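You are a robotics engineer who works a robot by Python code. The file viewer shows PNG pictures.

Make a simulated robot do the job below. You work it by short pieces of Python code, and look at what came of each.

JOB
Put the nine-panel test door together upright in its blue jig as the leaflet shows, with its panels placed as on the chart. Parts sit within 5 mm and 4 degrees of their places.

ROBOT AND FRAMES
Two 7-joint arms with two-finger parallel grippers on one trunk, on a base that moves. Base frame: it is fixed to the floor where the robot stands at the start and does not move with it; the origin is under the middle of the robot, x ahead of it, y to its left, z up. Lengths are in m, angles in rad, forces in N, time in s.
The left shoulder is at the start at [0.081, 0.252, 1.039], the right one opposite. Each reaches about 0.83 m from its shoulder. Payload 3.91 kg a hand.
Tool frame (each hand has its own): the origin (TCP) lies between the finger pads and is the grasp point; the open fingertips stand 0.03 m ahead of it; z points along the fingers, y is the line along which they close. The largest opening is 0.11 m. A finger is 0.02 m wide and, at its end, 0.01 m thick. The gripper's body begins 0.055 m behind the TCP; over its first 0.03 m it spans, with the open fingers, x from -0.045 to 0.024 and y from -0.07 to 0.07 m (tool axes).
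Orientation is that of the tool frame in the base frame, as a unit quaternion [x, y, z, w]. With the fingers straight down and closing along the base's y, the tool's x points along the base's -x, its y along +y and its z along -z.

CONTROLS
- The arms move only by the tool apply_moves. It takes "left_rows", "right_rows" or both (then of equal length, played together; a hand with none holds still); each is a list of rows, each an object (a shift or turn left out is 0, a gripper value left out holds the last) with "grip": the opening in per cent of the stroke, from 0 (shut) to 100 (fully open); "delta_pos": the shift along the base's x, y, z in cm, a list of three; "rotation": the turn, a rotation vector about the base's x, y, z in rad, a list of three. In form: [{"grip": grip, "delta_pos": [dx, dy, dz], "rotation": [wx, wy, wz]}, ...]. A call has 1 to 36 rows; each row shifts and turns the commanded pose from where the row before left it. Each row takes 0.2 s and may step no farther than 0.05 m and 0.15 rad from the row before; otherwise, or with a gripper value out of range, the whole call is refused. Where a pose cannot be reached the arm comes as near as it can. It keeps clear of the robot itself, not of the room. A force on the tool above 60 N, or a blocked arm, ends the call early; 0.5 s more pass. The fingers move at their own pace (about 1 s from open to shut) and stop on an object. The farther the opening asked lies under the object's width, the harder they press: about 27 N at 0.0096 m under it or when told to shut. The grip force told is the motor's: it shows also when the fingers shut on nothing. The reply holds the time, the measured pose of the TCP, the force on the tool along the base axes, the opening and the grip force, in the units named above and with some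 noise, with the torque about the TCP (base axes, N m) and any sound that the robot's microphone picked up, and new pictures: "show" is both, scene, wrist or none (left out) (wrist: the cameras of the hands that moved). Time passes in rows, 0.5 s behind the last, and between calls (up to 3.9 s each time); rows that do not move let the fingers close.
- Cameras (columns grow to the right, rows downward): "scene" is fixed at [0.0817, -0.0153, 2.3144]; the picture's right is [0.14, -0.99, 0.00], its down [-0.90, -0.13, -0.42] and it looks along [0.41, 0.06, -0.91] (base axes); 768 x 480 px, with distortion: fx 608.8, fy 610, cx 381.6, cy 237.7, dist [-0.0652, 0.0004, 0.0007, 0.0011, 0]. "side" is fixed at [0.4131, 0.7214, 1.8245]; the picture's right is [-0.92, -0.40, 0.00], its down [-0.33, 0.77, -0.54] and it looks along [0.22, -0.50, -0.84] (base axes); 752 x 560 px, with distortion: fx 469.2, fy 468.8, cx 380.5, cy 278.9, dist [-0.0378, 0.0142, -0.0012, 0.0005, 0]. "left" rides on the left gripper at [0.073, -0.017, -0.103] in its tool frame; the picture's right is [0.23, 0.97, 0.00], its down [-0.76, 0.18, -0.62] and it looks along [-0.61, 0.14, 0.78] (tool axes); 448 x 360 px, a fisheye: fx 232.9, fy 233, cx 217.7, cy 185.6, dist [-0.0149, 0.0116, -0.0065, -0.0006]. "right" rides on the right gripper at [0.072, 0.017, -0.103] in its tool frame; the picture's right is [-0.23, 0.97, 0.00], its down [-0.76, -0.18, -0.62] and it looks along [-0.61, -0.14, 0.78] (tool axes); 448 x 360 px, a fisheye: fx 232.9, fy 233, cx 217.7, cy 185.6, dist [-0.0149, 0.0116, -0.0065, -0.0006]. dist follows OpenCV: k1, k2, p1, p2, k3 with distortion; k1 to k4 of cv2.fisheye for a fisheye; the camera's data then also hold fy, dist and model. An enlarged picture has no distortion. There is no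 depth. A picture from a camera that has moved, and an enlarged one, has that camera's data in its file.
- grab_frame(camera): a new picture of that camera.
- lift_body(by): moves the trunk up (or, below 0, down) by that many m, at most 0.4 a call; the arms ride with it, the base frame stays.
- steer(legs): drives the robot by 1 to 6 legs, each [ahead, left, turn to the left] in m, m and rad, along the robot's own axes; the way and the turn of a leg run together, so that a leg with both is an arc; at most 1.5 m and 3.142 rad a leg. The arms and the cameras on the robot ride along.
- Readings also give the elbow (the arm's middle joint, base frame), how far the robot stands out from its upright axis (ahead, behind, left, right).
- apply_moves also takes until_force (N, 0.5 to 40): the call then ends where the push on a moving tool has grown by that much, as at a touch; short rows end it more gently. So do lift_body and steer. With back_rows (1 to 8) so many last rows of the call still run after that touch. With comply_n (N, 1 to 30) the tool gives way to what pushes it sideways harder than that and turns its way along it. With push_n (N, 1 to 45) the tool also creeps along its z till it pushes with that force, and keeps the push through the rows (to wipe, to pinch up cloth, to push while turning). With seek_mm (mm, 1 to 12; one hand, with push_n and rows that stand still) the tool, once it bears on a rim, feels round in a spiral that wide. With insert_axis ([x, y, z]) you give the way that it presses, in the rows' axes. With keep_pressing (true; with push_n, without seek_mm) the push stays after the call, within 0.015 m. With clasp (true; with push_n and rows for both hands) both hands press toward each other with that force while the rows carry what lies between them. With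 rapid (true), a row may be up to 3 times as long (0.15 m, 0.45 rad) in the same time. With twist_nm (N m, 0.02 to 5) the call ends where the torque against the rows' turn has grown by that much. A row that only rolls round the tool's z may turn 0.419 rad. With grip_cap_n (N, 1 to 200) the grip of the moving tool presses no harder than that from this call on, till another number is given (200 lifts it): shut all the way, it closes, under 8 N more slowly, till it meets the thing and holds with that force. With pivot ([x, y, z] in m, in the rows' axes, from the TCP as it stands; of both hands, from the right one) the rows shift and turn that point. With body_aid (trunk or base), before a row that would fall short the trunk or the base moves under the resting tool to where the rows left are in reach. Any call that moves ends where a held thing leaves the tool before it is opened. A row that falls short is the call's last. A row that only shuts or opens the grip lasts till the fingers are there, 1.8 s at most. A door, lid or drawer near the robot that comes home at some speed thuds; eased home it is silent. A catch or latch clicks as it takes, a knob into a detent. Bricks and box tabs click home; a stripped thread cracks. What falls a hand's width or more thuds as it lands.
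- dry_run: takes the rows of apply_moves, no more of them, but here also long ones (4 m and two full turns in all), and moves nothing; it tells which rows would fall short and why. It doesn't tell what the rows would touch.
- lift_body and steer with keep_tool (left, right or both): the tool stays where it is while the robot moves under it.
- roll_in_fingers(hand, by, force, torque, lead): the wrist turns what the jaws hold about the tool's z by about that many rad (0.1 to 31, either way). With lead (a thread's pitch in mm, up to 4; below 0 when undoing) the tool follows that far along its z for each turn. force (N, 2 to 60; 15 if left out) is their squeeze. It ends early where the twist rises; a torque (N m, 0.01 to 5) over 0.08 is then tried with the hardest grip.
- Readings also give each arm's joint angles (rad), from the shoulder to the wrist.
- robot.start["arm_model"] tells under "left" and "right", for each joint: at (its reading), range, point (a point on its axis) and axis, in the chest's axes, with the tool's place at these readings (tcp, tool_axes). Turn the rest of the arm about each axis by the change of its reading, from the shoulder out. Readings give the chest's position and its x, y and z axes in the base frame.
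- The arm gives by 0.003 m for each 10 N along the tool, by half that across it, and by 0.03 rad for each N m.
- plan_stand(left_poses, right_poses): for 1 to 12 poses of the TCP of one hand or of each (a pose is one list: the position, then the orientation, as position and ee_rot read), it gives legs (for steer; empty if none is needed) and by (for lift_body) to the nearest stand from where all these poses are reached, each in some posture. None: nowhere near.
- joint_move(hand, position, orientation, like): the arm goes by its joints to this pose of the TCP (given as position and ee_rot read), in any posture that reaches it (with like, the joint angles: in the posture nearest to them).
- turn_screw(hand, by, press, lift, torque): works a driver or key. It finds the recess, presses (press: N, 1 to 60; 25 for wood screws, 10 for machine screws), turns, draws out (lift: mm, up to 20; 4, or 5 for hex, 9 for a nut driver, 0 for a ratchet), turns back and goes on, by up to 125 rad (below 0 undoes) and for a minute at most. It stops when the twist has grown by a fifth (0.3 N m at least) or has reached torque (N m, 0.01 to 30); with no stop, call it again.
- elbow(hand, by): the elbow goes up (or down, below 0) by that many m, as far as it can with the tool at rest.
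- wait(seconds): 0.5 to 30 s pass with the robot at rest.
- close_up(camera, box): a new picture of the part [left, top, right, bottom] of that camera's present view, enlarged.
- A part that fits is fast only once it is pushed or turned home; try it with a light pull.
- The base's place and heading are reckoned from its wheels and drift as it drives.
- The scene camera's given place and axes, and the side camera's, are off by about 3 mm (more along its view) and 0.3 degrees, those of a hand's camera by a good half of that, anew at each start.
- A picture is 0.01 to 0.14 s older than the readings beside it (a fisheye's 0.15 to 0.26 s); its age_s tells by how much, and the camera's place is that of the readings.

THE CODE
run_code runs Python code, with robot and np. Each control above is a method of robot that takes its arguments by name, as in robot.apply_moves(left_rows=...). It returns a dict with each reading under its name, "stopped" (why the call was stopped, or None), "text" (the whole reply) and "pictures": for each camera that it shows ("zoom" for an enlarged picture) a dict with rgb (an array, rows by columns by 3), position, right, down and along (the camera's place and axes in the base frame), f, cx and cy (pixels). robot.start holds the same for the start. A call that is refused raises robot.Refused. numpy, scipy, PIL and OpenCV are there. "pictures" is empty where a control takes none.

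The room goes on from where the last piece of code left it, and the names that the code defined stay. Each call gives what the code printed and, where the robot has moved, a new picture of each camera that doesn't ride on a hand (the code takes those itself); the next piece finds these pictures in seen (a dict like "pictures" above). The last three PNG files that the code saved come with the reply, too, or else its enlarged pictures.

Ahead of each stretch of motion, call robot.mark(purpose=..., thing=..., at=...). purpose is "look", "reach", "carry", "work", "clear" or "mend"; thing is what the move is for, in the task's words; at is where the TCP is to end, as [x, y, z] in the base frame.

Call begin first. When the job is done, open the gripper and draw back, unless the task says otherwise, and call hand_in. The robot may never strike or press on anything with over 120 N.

Request:
begin()

```text
The code runs in /workdir/runs/start0.
time_s: 0.0
left_position: [0.4079, 0.1405, 1.1552]
left_ee_rot: [0.0, 1.0, 0.0, -0.001]
left_wrist_force: [0.2, -0.6, 0.2]
left_wrist_torque: [0.0, -0.01, 0.02]
left_gripper_width: 0.1099
left_grip_force: 0.0
left_joint angles: [2.697, 0.552, -1.286, 1.724, 2.166, -2.011, 1.381]
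left_elbow: [0.332, 0.4035, 1.1981]
right_position: [0.3509, -0.2533, 1.1896]
right_ee_rot: [0.0, 1.0, 0.0, 0.0]
right_wrist_force: [-0.6, -0.4, 0.3]
right_wrist_torque: [0.0, -0.01, 0.02]
right_gripper_width: 0.1099
right_grip_force: 0.0
right_joint angles: [0.433, 2.391, 0.874, 1.848, -0.595, 1.777, -2.304]
right_elbow: [0.1392, -0.4596, 1.2943]
trunk travel left (down, up): [-0.3, 0.214]
robot x, y, heading: [0.0001, -0.0001, -0.0]
stands out: [0.454, 0.316, 0.474, 0.542]
chest position: [0.0647, -0.0014, 1.0493]
chest axes: [[0.8328, 0.0, -0.5536], [0.0, 1.0, 0.0], [0.5536, 0.0, 0.8328]]
at 0 s; pictures: scene, side
```

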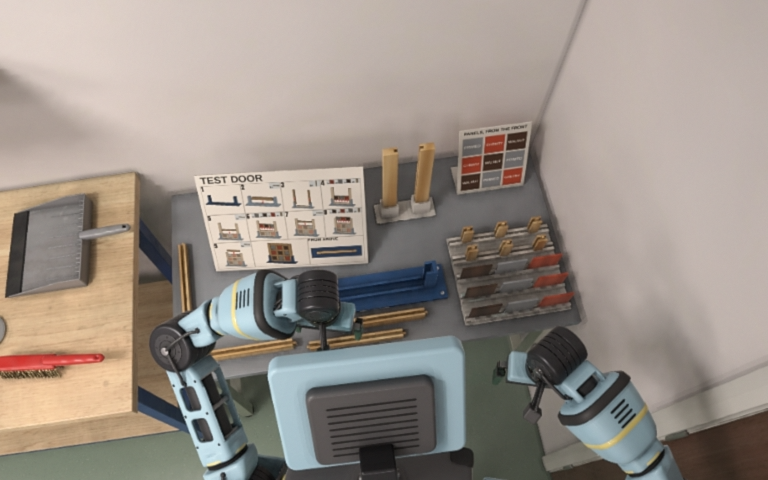

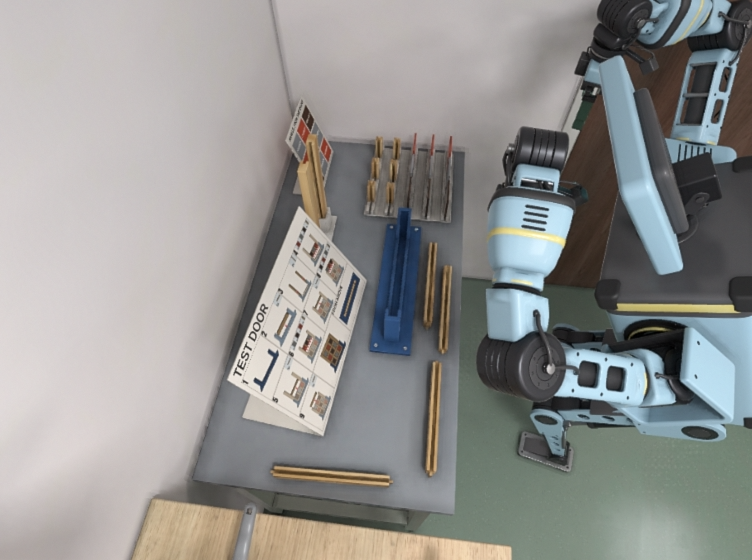

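```python
from PIL import Image
import cv2
def save(p,name):
    Image.fromarray(np.asarray(p['rgb']).astype(np.uint8)).save(name)
r=robot.close_up(camera='scene',box=[190,160,375,280]); save(r['pictures']['zoom'],'a.png')
print({k:v for k,v in r['pictures']['zoom'].items() if k!='rgb'}, r['pictures']['zoom']['rgb'].shape)
r=robot.close_up(camera='scene',box=[440,110,550,200]); save(r['pictures']['zoom'],'b.png')
r=robot.close_up(camera='scene',box=[435,205,590,335]); save(r['pictures']['zoom'],'c.png')
print(robot.start.keys())
print(robot.start['arm_model'])
```

```text
{'position': array([ 0.0817, -0.0153,  2.3144]), 'right': array([ 0.1398, -0.9902,  0.    ]), 'down': array([-0.8991, -0.127 , -0.4189]), 'along': array([ 0.4148,  0.0586, -0.908 ]), 'f': 2420.2, 'cx': 781.3, 'cy': 310.9, 'age_s': 0.029} (480, 768, 3)
dict_keys(['stopped', 'text', 'time_s', 'left_position', 'left_ee_rot', 'left_wrist_force', 'left_wrist_torque', 'left_gripper_width', 'left_grip_force', 'left_joint angles', 'left_elbow', 'right_position', 'right_ee_rot', 'right_wrist_force', 'right_wrist_torque', 'right_gripper_width', 'right_grip_force', 'right_joint angles', 'right_elbow', 'trunk travel left (down, up)', 'robot x, y, heading', 'stands out', 'chest position', 'chest axes', 'pictures', 'arm_model'])
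{'left': {'at': [2.69636, 0.55117, -1.28701, 1.72369, 2.16665, -2.0101, 1.37968], 'range': [[-1.15192, 2.96706], [-0.40143, 2.56563], [-2.56563, 2.56563], [0.03491, 2.51327], [-2.86234, 2.86234], [-2.00713, 2.00713], [-3.00197, 3.00197]], 'point': [[0.02, 0.182, 0.0], [0.02, 0.252, 0.0], [0.0566, 0.3043, 0.0768], [0.141, 0.4018, 0.2731], [0.1427, 0.3263, 0.3428], [0.1236, 0.1408, 0.4369], [0.1541, 0.1407, 0.3911]], 'axis': [[0.0, -1.0, 0.0], [-0.9025, 0.0, 0.4307], [-0.3669, -0.5238, -0.7688], [0.9296, -0.2385, -0.2812], [0.0915, 0.8881, -0.4505], [-0.8173, -0.1915, -0.5435], [-0.5539, 0.0006, 0.8326]], 'slides': [False, False, False, False, False, False, False], 'tcp': [0.2289, 0.1406, 0.2787], 'tool_axes': [[-0.8326, -0.0016, -0.5539], [-0.001, 1.0, -0.0014], [0.5539, -0.0006, -0.8326]]}, 'right': {'at': [0.43319, 2.39162, 0.87493, 1.84883, -0.59568, 1.77657, -2.30453], 'range': [[-1.15192, 2.96706], [-0.40143, 2.56563], [-2.56563, 2.56563], [0.03491, 2.51327], [-2.86234, 2.86234], [-2.00713, 2.00713], [-3.00197, 3.00197]], 'point': [[0.02, -0.182, 0.0], [0.02, -0.252, 0.0], [-0.0107, -0.3201, 0.0663], [-0.0713, -0.462, 0.2433], [-0.0347, -0.4056, 0.321], [0.0557, -0.2537, 0.4324], [0.0862, -0.2537, 0.3866]], 'axis': [[0.0, -1.0, 0.0], [-0.9077, 0.0, -0.4197], [-0.3071, -0.6816, 0.6641], [-0.88, 0.4691, 0.0745], [0.4327, 0.7271, 0.533], [-0.6185, 0.6696, -0.4113], [0.5537, -0.0001, -0.8327]], 'slides': [False, False, False, False, False, False, False], 'tcp': [0.1609, -0.2537, 0.2741], 'tool_axes': [[-0.8327, -0.0001, -0.5537], [0.0, 1.0, -0.0001], [0.5537, -0.0001, -0.8327]]}}
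at 0 s; pictures: a.png, b.png, c.png
```

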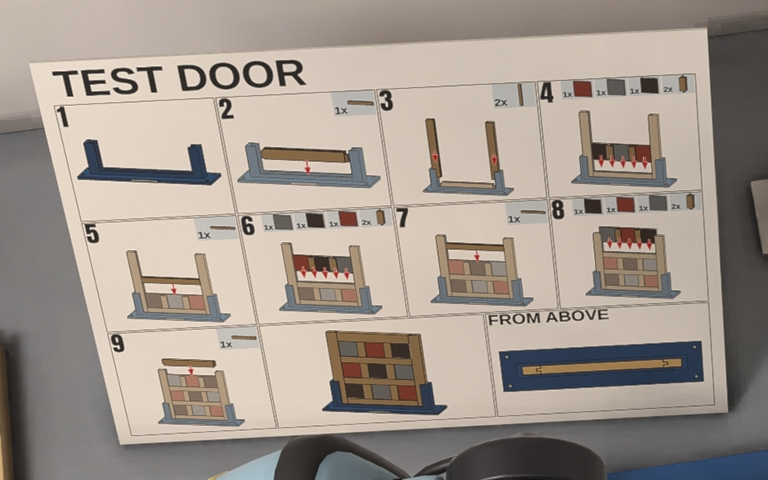

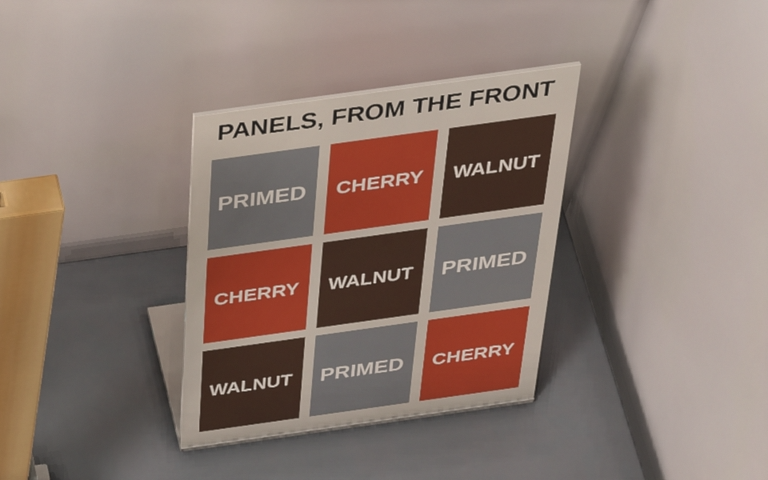

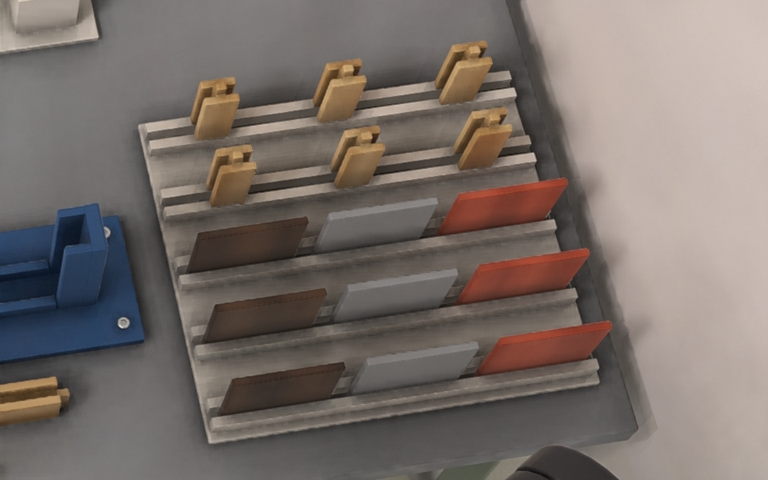

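```python
def zoom(cam,box,name=None):
    r=robot.close_up(camera=cam,box=box); p=r['pictures']['zoom']
    if name: save(p,name)
    return p
zoom('scene',[198,178,288,232],'a.png')
zoom('scene',[275,170,368,228],'b.png')
zoom('scene',[205,222,300,275],'c.png')
```

```text
at 0 s; pictures: a.png, b.png, c.png
```

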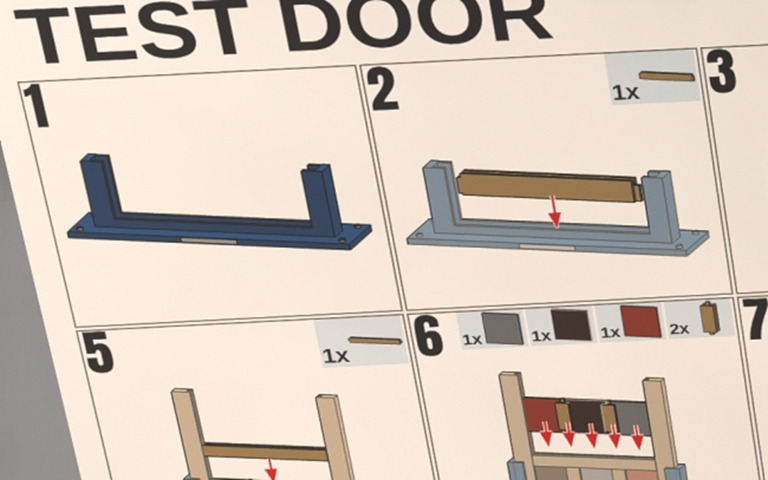

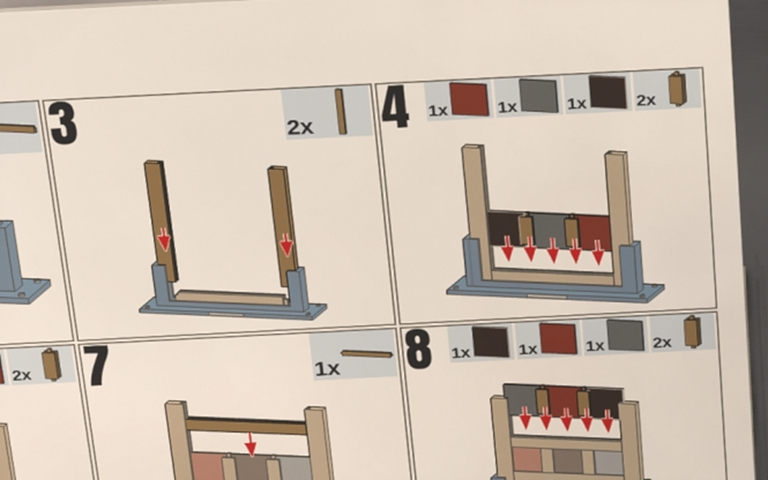

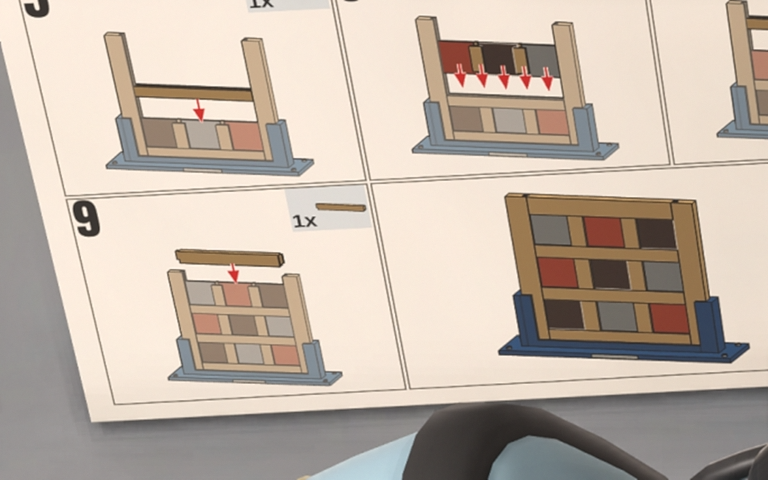

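```python
zoom('side',[340,190,480,370],'a.png')
zoom('side',[350,120,470,230],'b.png')
zoom('side',[260,340,470,510],'c.png')
```

```text
at 0 s; pictures: a.png, b.png, c.png
```

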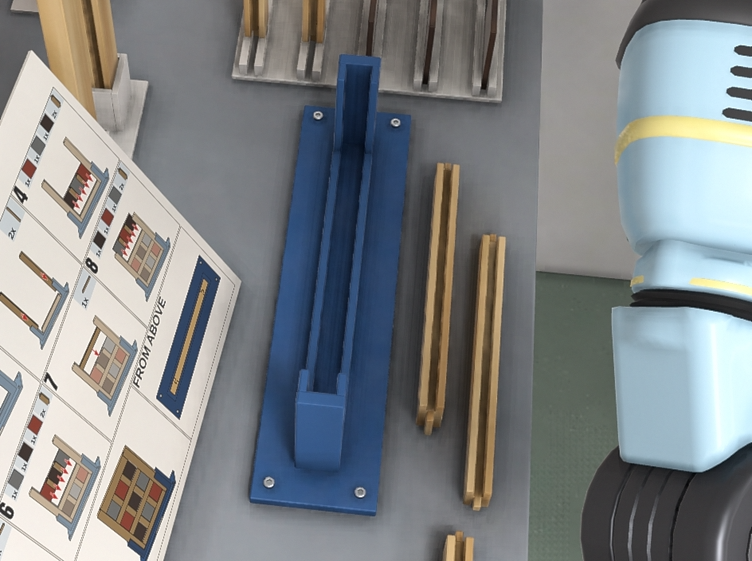

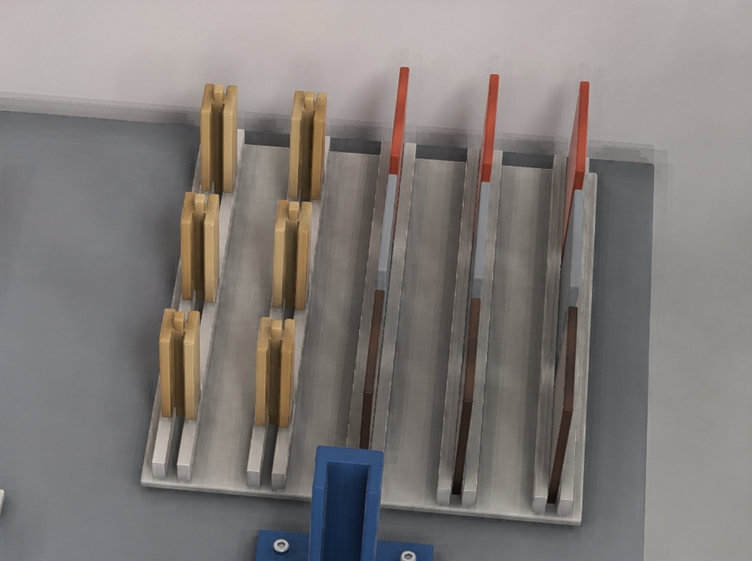

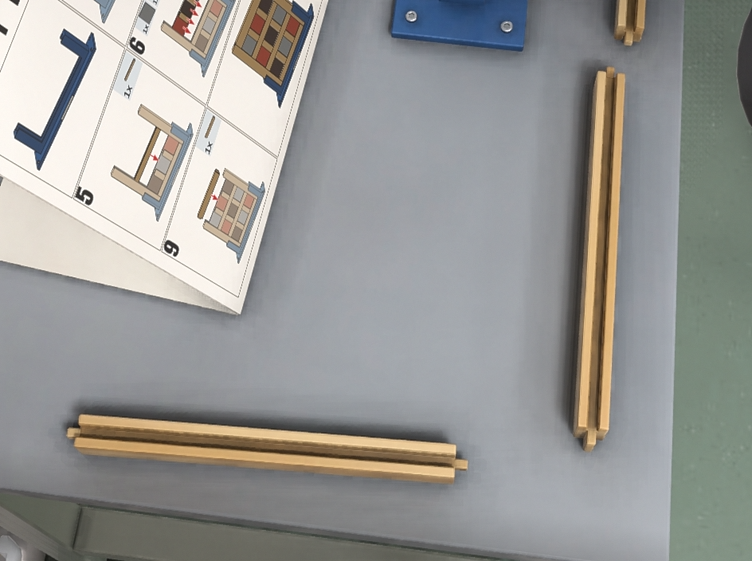

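```python
zoom('scene',[240,178,290,212],'a.png')
zoom('scene',[212,238,262,272],'b.png')
zoom('scene',[300,235,368,268],'c.png')
```

```text
at 0 s; pictures: a.png, b.png, c.png
```

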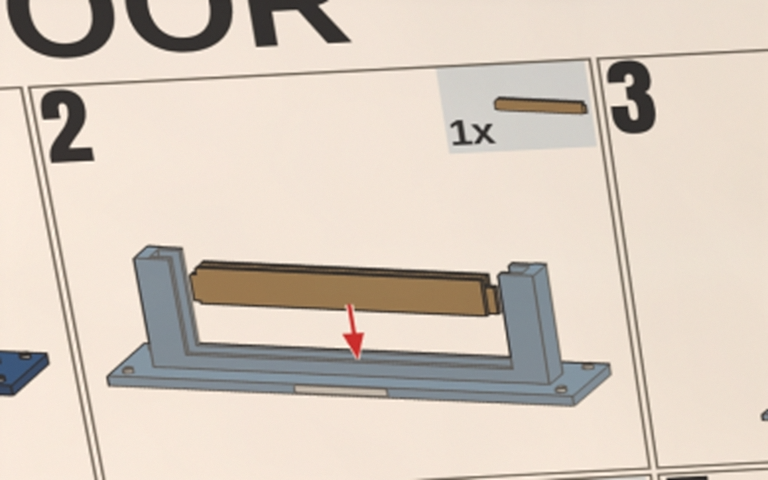

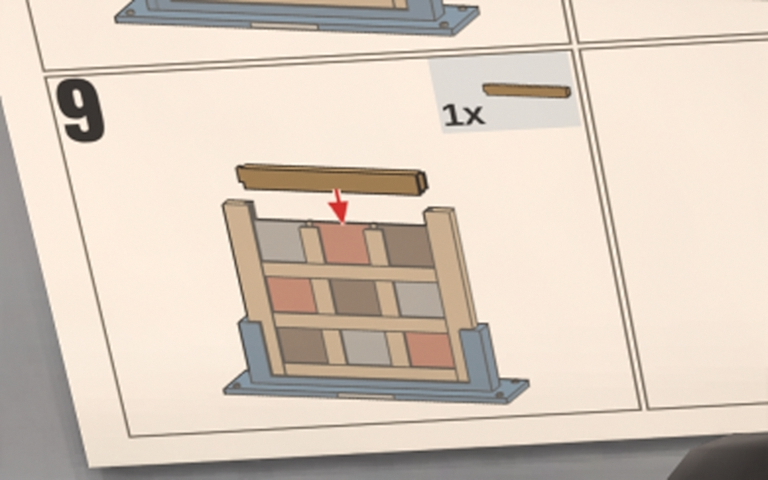

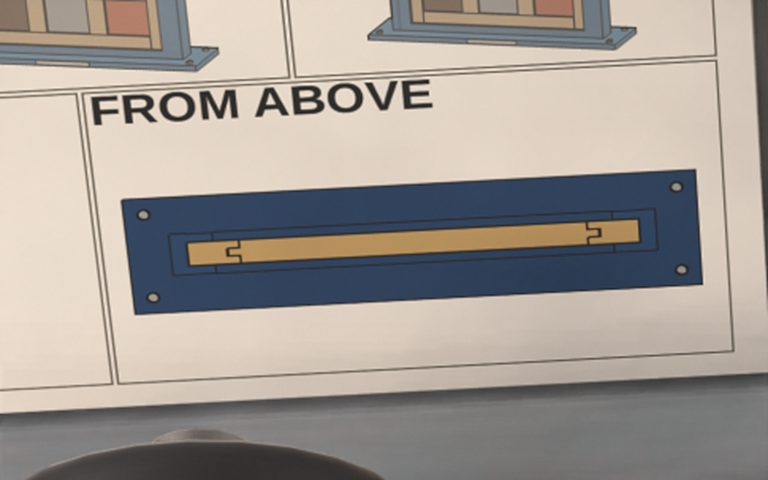

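```python
zoom('scene',[300,255,455,355],'a.png')
zoom('scene',[165,230,325,370],'b.png')
zoom('scene',[365,135,460,230],'c.png')
```

```text
at 0 s; pictures: a.png, b.png, c.png
```

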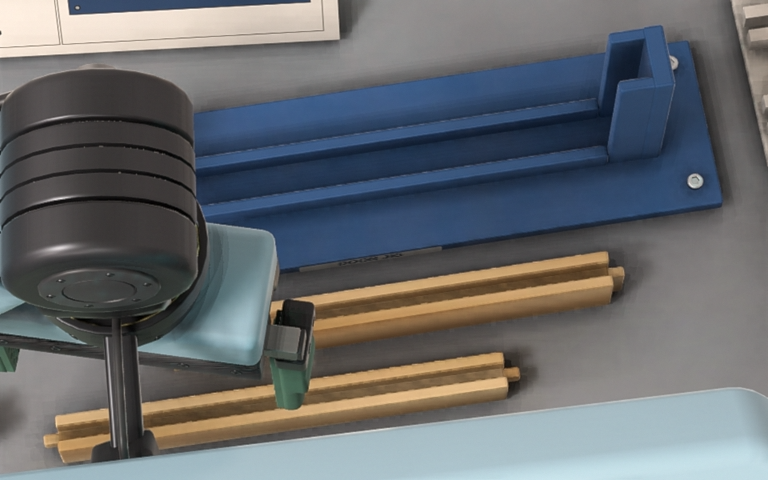

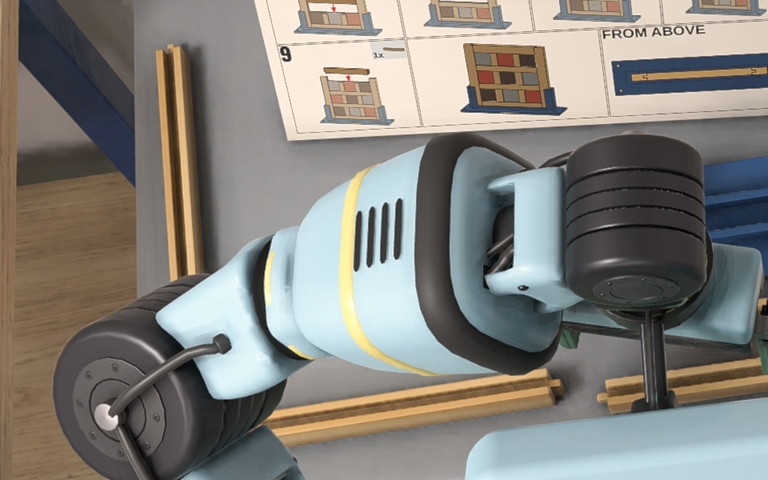

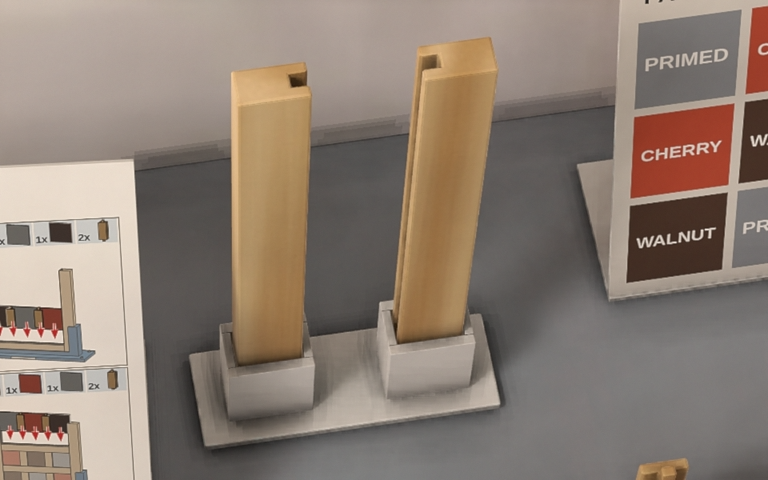

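```python
def ray(p,u,v):
    f=p['f']; fy=p.get('fy',f)
    x=(u-p['cx'])/f; y=(v-p['cy'])/fy
    d=p.get('dist',None)
    if d is not None:
        K=np.array([[f,0,p['cx']],[0,fy,p['cy']],[0,0,1.]])
        pt=np.array([[[u,v]]],float)
        if len(d)==4: x,y=cv2.fisheye.undistortPoints(pt,K,np.array(d,float))[0,0]
        else: x,y=cv2.undistortPoints(pt,K,np.array(d,float))[0,0]
    r=np.array(p['along'])+x*np.array(p['right'])+y*np.array(p['down'])
    return np.array(p['position'],float), r/np.linalg.norm(r)
def proj(p,P):
    P=np.atleast_2d(np.array(P,float))
    R=np.array([p['right'],p['down'],p['along']]); c=(P-np.array(p['position']))@R.T
    f=p['f']; fy=p.get('fy',f); d=p.get('dist',None)
    K=np.array([[f,0,p['cx']],[0,fy,p['cy']],[0,0,1.]])
    if d is None: return np.c_[f*c[:,0]/c[:,2]+p['cx'], fy*c[:,1]/c[:,2]+p['cy']]
    if len(d)==4: return cv2.fisheye.projectPoints(c[None].copy(),np.zeros(3),np.zeros(3),K,np.array(d,float))[0][0]
    return cv2.projectPoints(c,np.zeros(3),np.zeros(3),K,np.array(d,float))[0][:,0]
def onz(p,u,v,z):
    o,r=ray(p,u,v); return o+r*(z-o[2])/r[2]
def tri(*obs):
    A=np.zeros((3,3));b=np.zeros(3);rs=[]
    for p,u,v in obs:
        o,r=ray(p,u,v);M=np.eye(3)-np.outer(r,r);A+=M;b+=M@o;rs.append((o,M))
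    X=np.linalg.solve(A,b)
    return X,[round(float(np.linalg.norm(M@(X-o))*1000),1) for o,M in rs]
np.set_printoptions(precision=4,suppress=True,linewidth=150)
L0=robot.grab_frame(camera='left')['pictures']['left']; R0=robot.grab_frame(camera='right')['pictures']['right']
print({k:v for k,v in L0.items() if k!='rgb'})
print({k:v for k,v in robot.start['pictures']['scene'].items() if k!='rgb'})
save(L0,'a.png'); save(R0,'b.png')
```

```text
{'position': array([0.3358, 0.1244, 1.2578]), 'right': array([-0.2283,  0.9736, -0.002 ]), 'down': array([0.7611, 0.1798, 0.6232]), 'along': array([ 0.607 ,  0.1408, -0.782 ]), 'f': 232.9, 'cx': 217.7, 'cy': 185.6, 'fy': 233.0, 'dist': array([-0.0149,  0.0116, -0.0065, -0.0006]), 'model': 'fisheye', 'age_s': 0.184}
{'position': array([ 0.0817, -0.0153,  2.3144]), 'right': array([ 0.1398, -0.9902,  0.    ]), 'down': array([-0.8991, -0.127 , -0.4189]), 'along': array([ 0.4148,  0.0586, -0.908 ]), 'f': 608.8, 'cx': 381.6, 'cy': 237.7, 'fy': 610.0, 'dist': array([-0.0652,  0.0004,  0.0007,  0.0011,  0.    ]), 'model': 'radial', 'age_s': 0.029}
at 0 s; pictures: a.png, b.png
```

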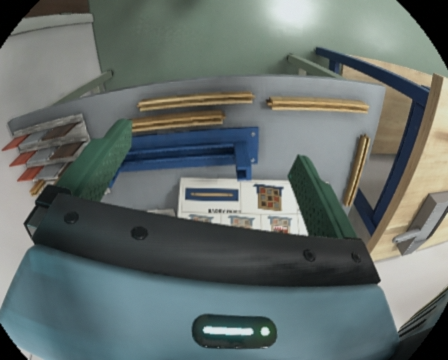

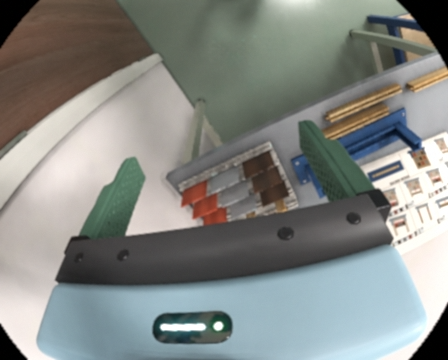

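```python
Z={}
Z['sc_jr']=zoom('scene',[400,255,464,305],'a.png')
Z['sd_jr']=zoom('side',[372,200,440,250],'b.png')
Z['sd_jl']=zoom('side',[355,300,435,360],'c.png')
for k in Z: print(k,Z[k]['rgb'].shape,Z[k]['f'])
```

```text
sc_jr (480, 768, 3) 5842.6
sd_jr (561, 752, 3) 5183.0
sd_jl (561, 752, 3) 4365.7
at 0 s; pictures: a.png, b.png, c.png
```

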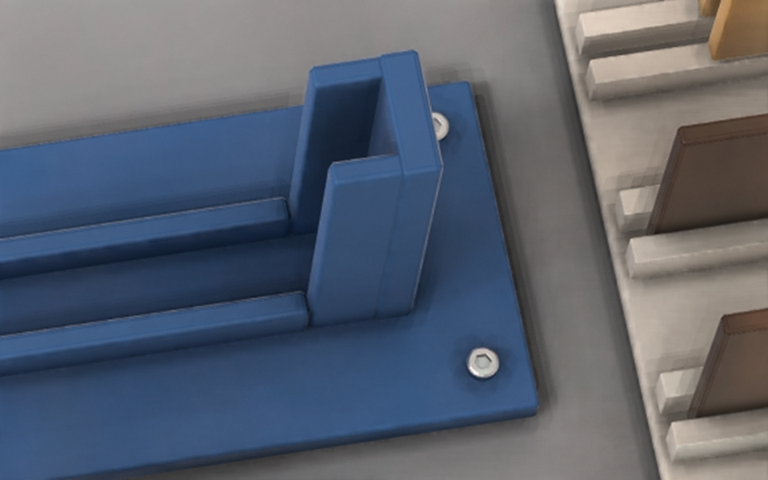

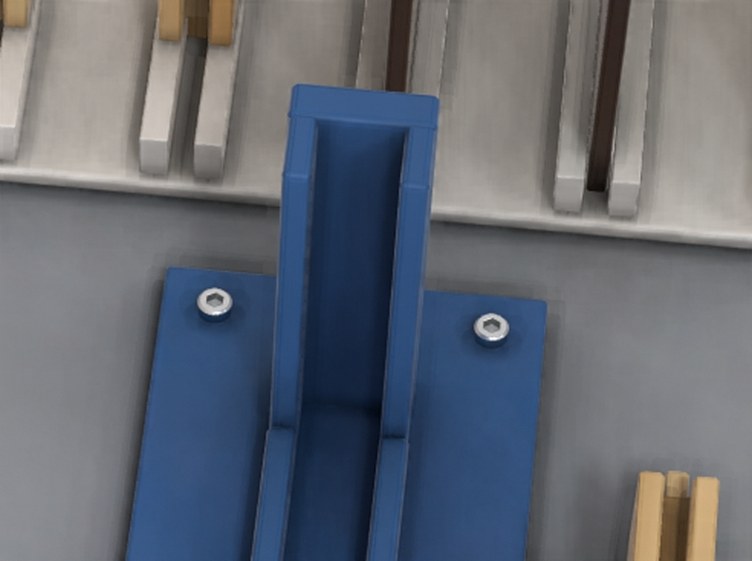

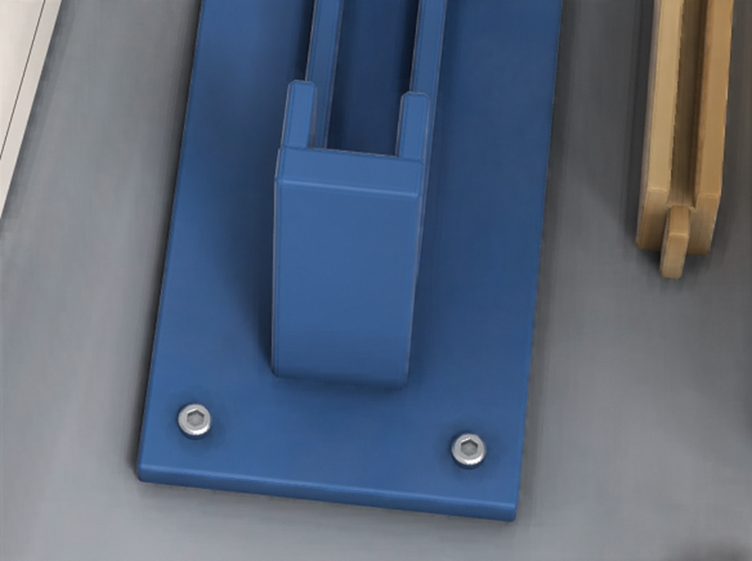

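```python
a,b,c=Z['sc_jr'],Z['sd_jr'],Z['sd_jl']
print('bolt near R',tri((a,483,361),(b,491,327)))
print('bolt far R',tri((a,436,126),(b,214,302)))
print('plate corner near R',tri((a,537,405),(b,547,300)))
print('plate corner far R',tri((a,470,82),(b,167,267)))
print('post top outer far',tri((a,416,50),(b,293,85)))
print('post top outer near',tri((a,441,165),(b,439,96)))
print('post top inner far',tri((a,311,68),(b,285,174)))
print('post top inner near',tri((a,331,180),(b,429,186)))
print('wall end near top',tri((a,305,291),(b,384,436)))
print('wall end far top',tri((a,285,197),(b,268,428)))
Z['sc_r12']=zoom('scene',[375,298,439,345],'a.png')
Z['sd_r12']=zoom('side',[410,232,470,278],'b.png')
Z['sd_r12l']=zoom('side',[405,315,475,370],'c.png')
```

```text
bolt near R (array([ 0.6545, -0.1007,  0.7675]), [3.9, 3.9])
bolt far R (array([ 0.724 , -0.0804,  0.7663]), [4.1, 4.1])
plate corner near R (array([ 0.6448, -0.1171,  0.7646]), [4.1, 4.1])
plate corner far R (array([ 0.7406, -0.0889,  0.7629]), [4.4, 4.4])
post top outer far (array([ 0.7005, -0.0684,  0.874 ]), [4.0, 4.0])
post top outer near (array([ 0.6672, -0.0782,  0.8755]), [3.3, 3.3])
post top inner far (array([ 0.6914, -0.0412,  0.8744]), [4.2, 4.2])
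post top inner near (array([ 0.6586, -0.0499,  0.8767]), [3.5, 3.5])
wall end near top (array([ 0.6643, -0.0488,  0.7778]), [3.9, 3.9])
wall end far top (array([ 0.6923, -0.0401,  0.7767]), [4.2, 4.2])
at 0 s; pictures: a.png, b.png, c.png
```

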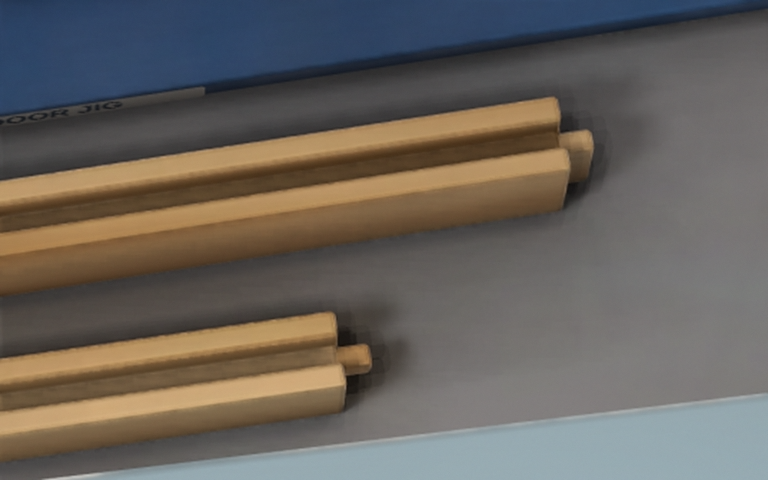

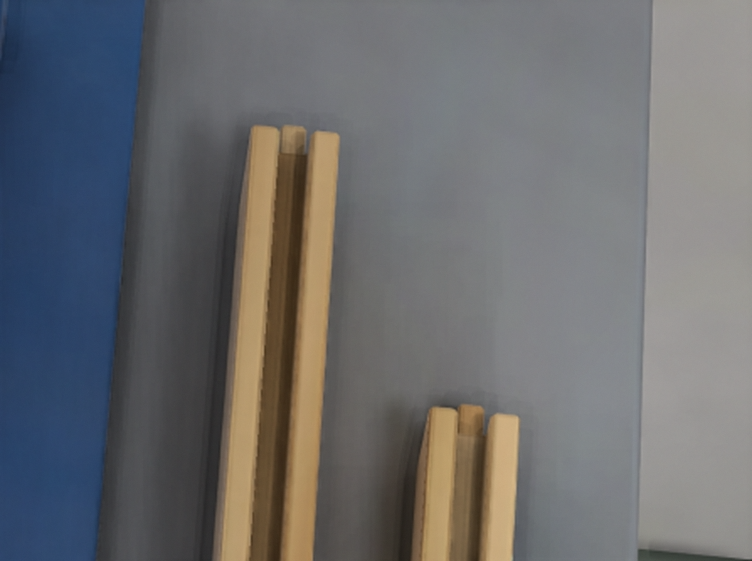

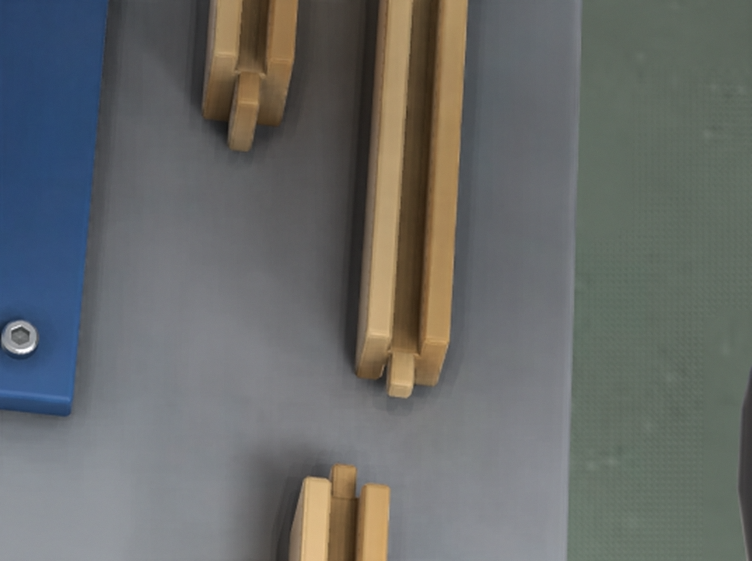

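```python
Z['sd_r3l']=zoom('side',[400,440,465,490],'a.png')
Z['sd_r4n']=zoom('side',[350,455,410,500],'b.png')
Z['sd_r4f']=zoom('side',[258,448,318,493],'c.png')
```

```text
at 0 s; pictures: a.png, b.png, c.png
```

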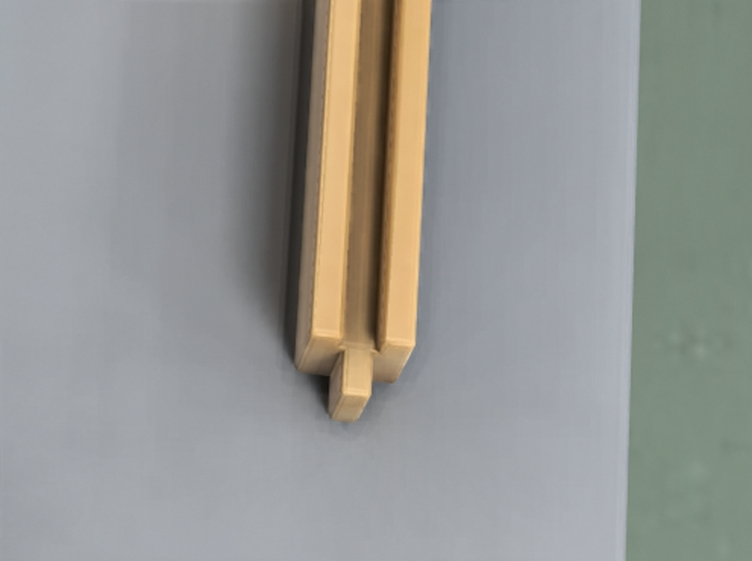

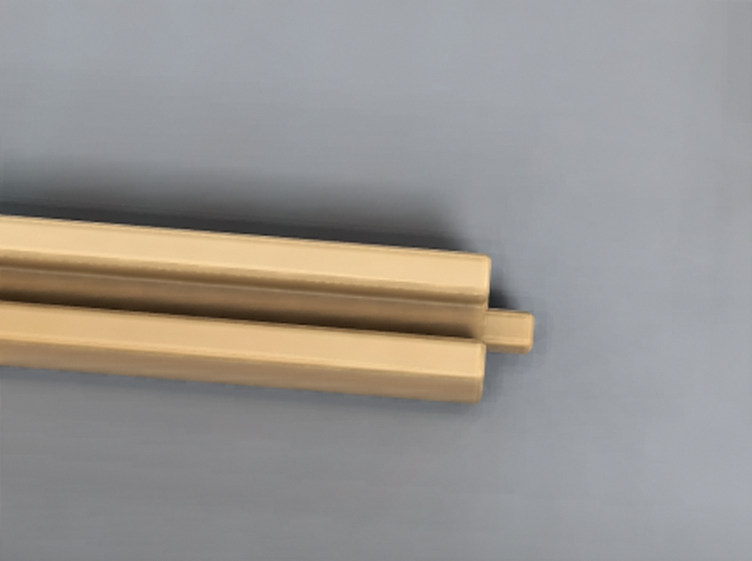

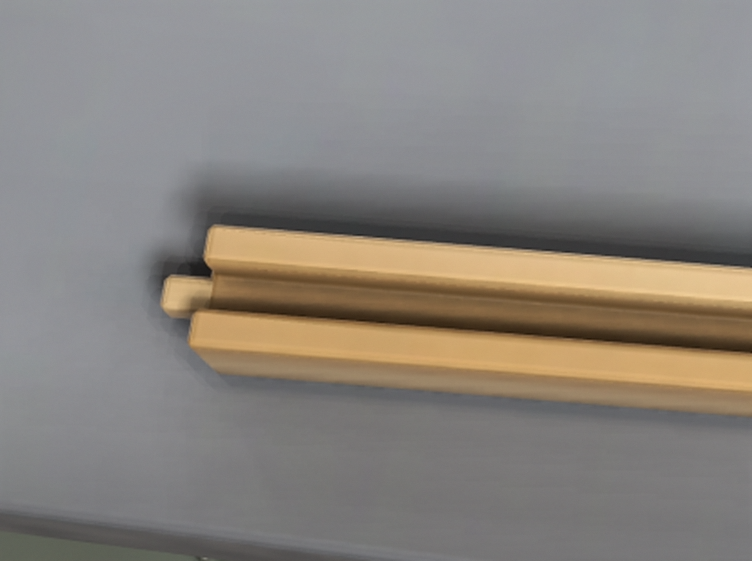

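```python
Z['sc_r3r']=zoom('scene',[265,322,329,362],'a.png')
Z['sc_r4f']=zoom('scene',[160,232,224,272],'b.png')
Z['sc_r3l']=zoom('scene',[190,332,254,372],'c.png')
```

```text
at 0 s; pictures: a.png, b.png, c.png
```

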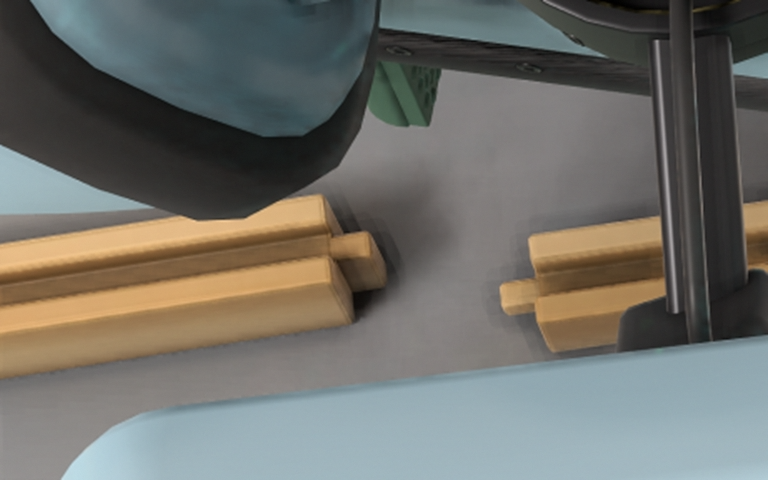

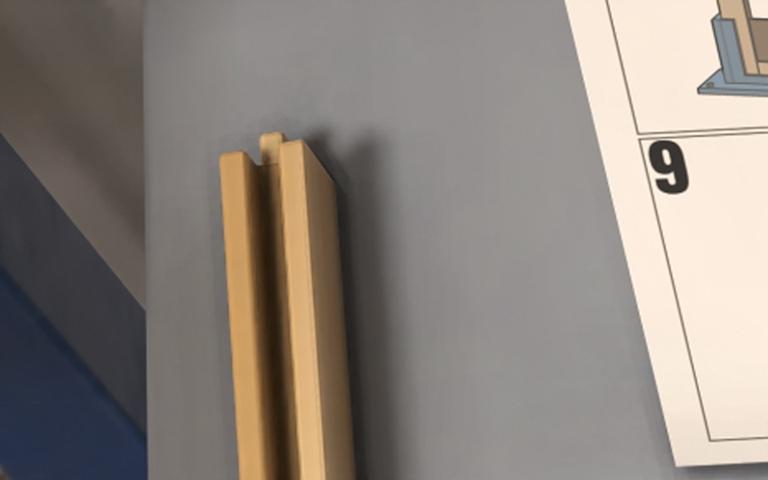

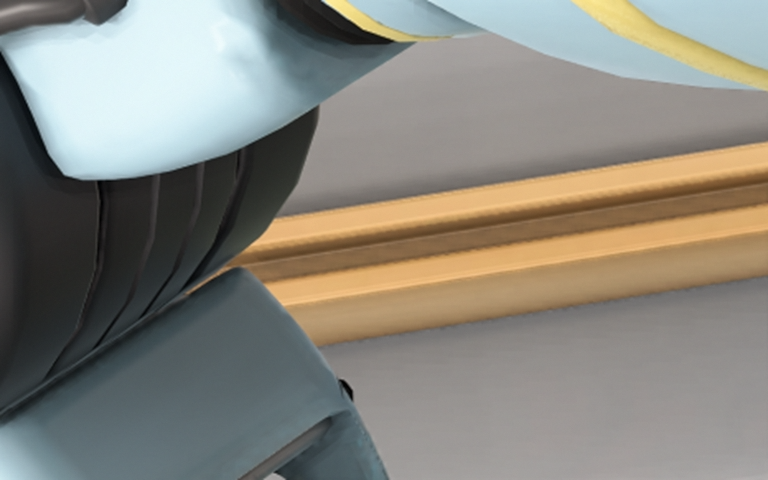

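```python
Z['sc_m1']=zoom('scene',[445,215,517,265],'a.png')
Z['sc_m2']=zoom('scene',[495,208,567,258],'b.png')
Z['sd_m']=zoom('side',[355,130,420,220],'c.png')
print(Z['sd_m']['rgb'].shape)
```

```text
(561, 752, 3)
at 0 s; pictures: a.png, b.png, c.png
```

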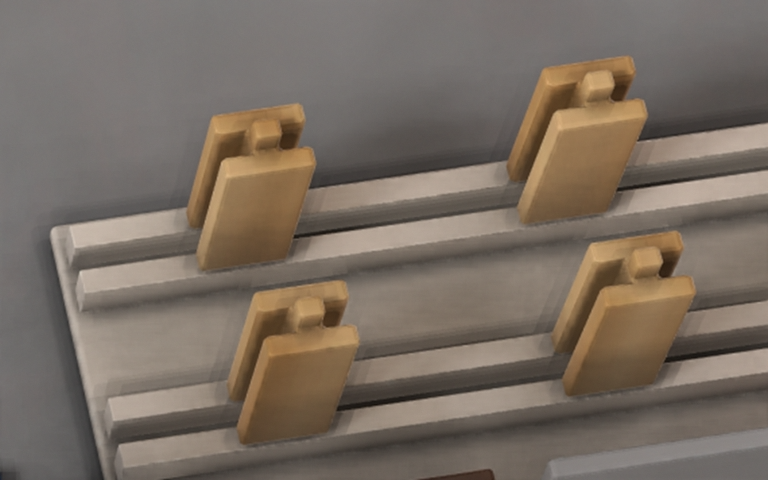

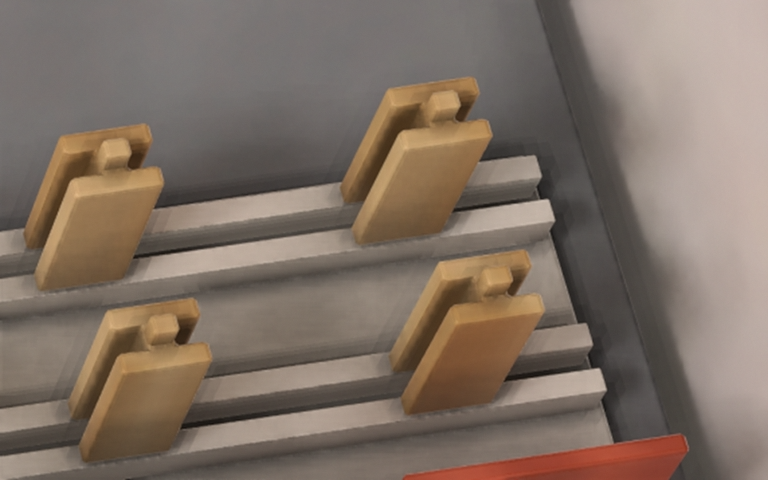

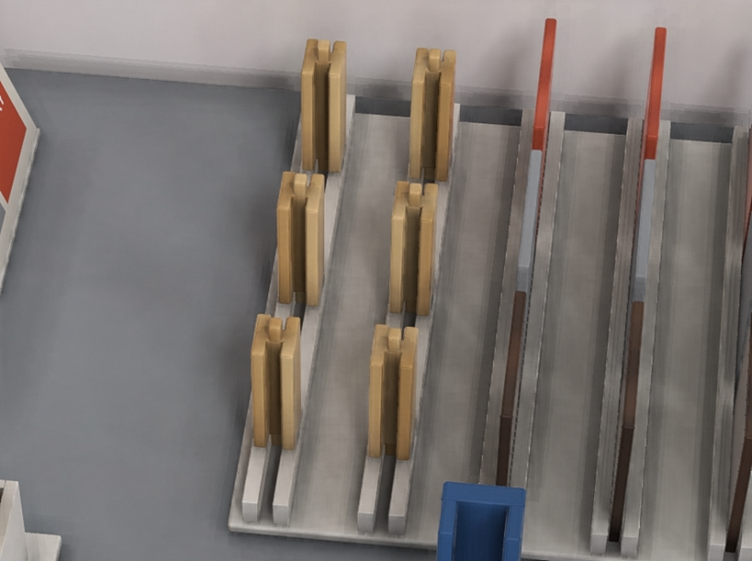

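```python
Z['sc_p1']=zoom('scene',[445,255,545,330],'a.png')
Z['sc_p2']=zoom('scene',[495,245,595,320],'b.png')
Z['sd_p']=zoom('side',[395,128,470,226],'c.png')
```

```text
at 0 s; pictures: a.png, b.png, c.png
```

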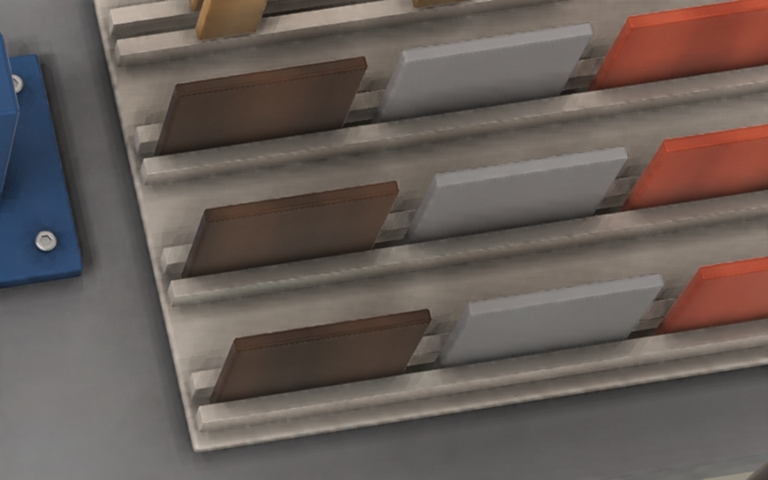

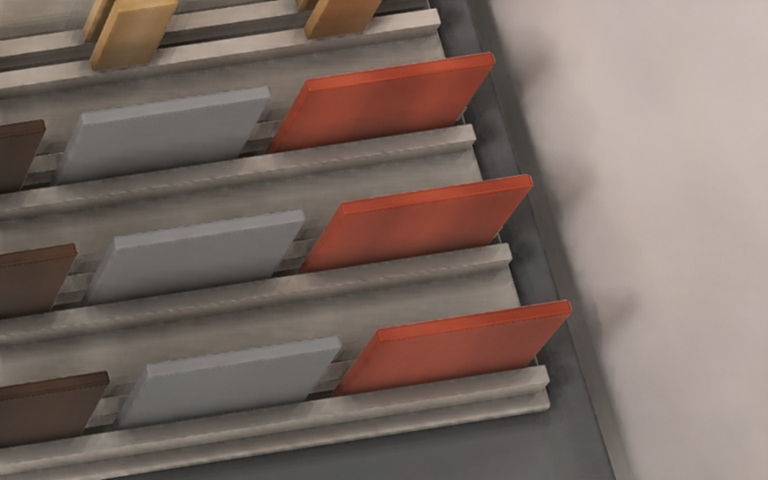

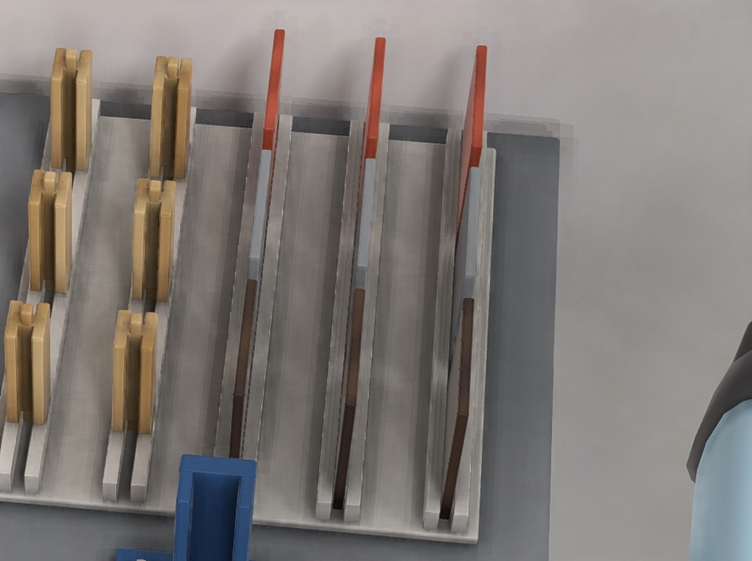

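```python
Z['sc_st']=zoom('scene',[376,135,440,175],'a.png')
Z['sc_sb']=zoom('scene',[370,183,440,227],'b.png')
Z['sd_st']=zoom('side',[280,128,350,180],'c.png')
```

```text
at 0 s; pictures: a.png, b.png, c.png
```

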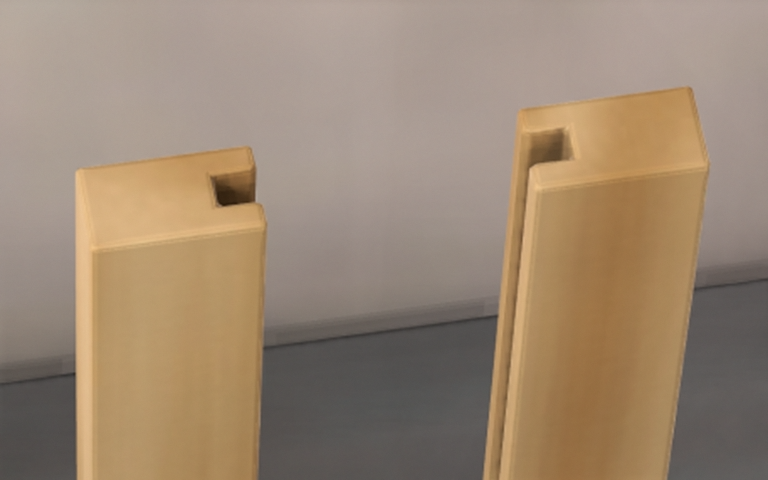

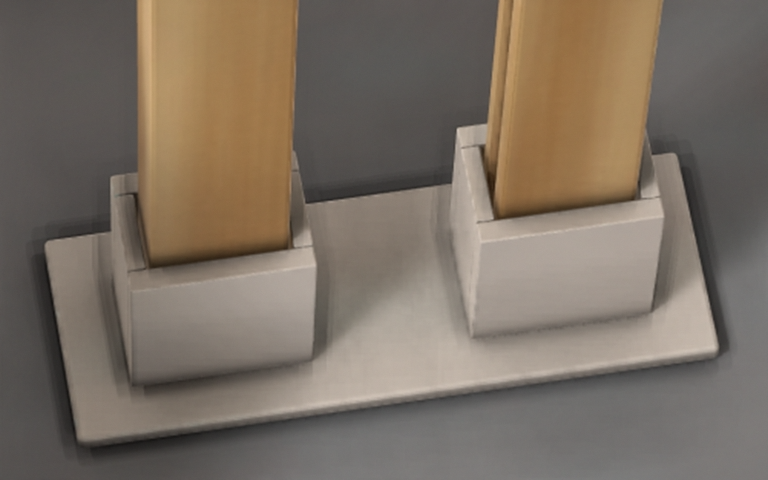

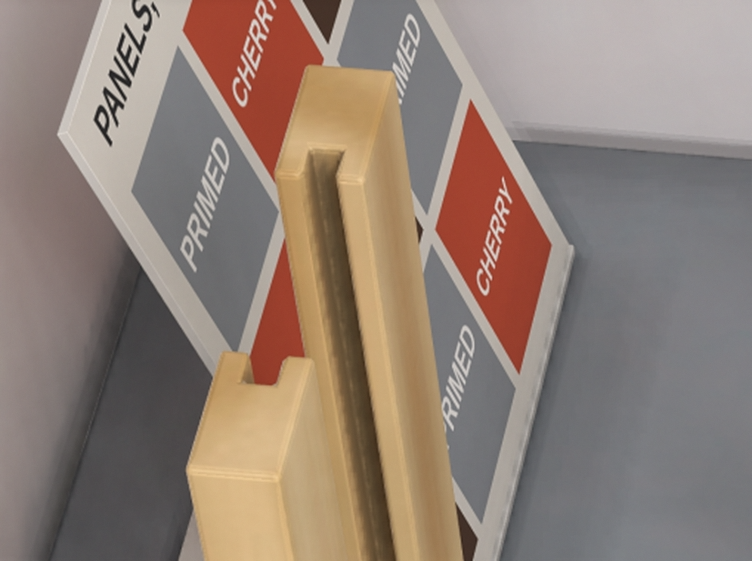

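```python
Z['L_jl']=zoom('left',[205,85,295,185],'a.png')
Z['R_jr']=zoom('right',[225,130,325,215],'b.png')
Z['R_jl']=zoom('right',[360,75,440,160],'c.png')
for k in ['L_jl','R_jr','R_jl']: print({kk:v for kk,v in Z[k].items() if kk!='rgb'})
```

```text
{'position': array([0.3358, 0.1244, 1.2578]), 'right': array([-0.2283,  0.9736, -0.002 ]), 'down': array([0.7611, 0.1798, 0.6232]), 'along': array([ 0.607 ,  0.1408, -0.782 ]), 'f': 933.9, 'cx': 78.1, 'cy': 450.4, 'age_s': 0.184}
{'position': array([ 0.2779, -0.2378,  1.2934]), 'right': array([ 0.2271,  0.9739, -0.0019]), 'down': array([ 0.7617, -0.1764,  0.6233]), 'along': array([ 0.6067, -0.1431, -0.782 ]), 'f': 938.3, 'cx': -29.9, 'cy': 283.1, 'age_s': 0.159}
{'position': array([ 0.2779, -0.2378,  1.2934]), 'right': array([ 0.2271,  0.9739, -0.0019]), 'down': array([ 0.7617, -0.1764,  0.6233]), 'along': array([ 0.6067, -0.1431, -0.782 ]), 'f': 462.9, 'cx': -327.8, 'cy': 446.2, 'age_s': 0.159}
at 0 s; pictures: a.png, b.png, c.png
```

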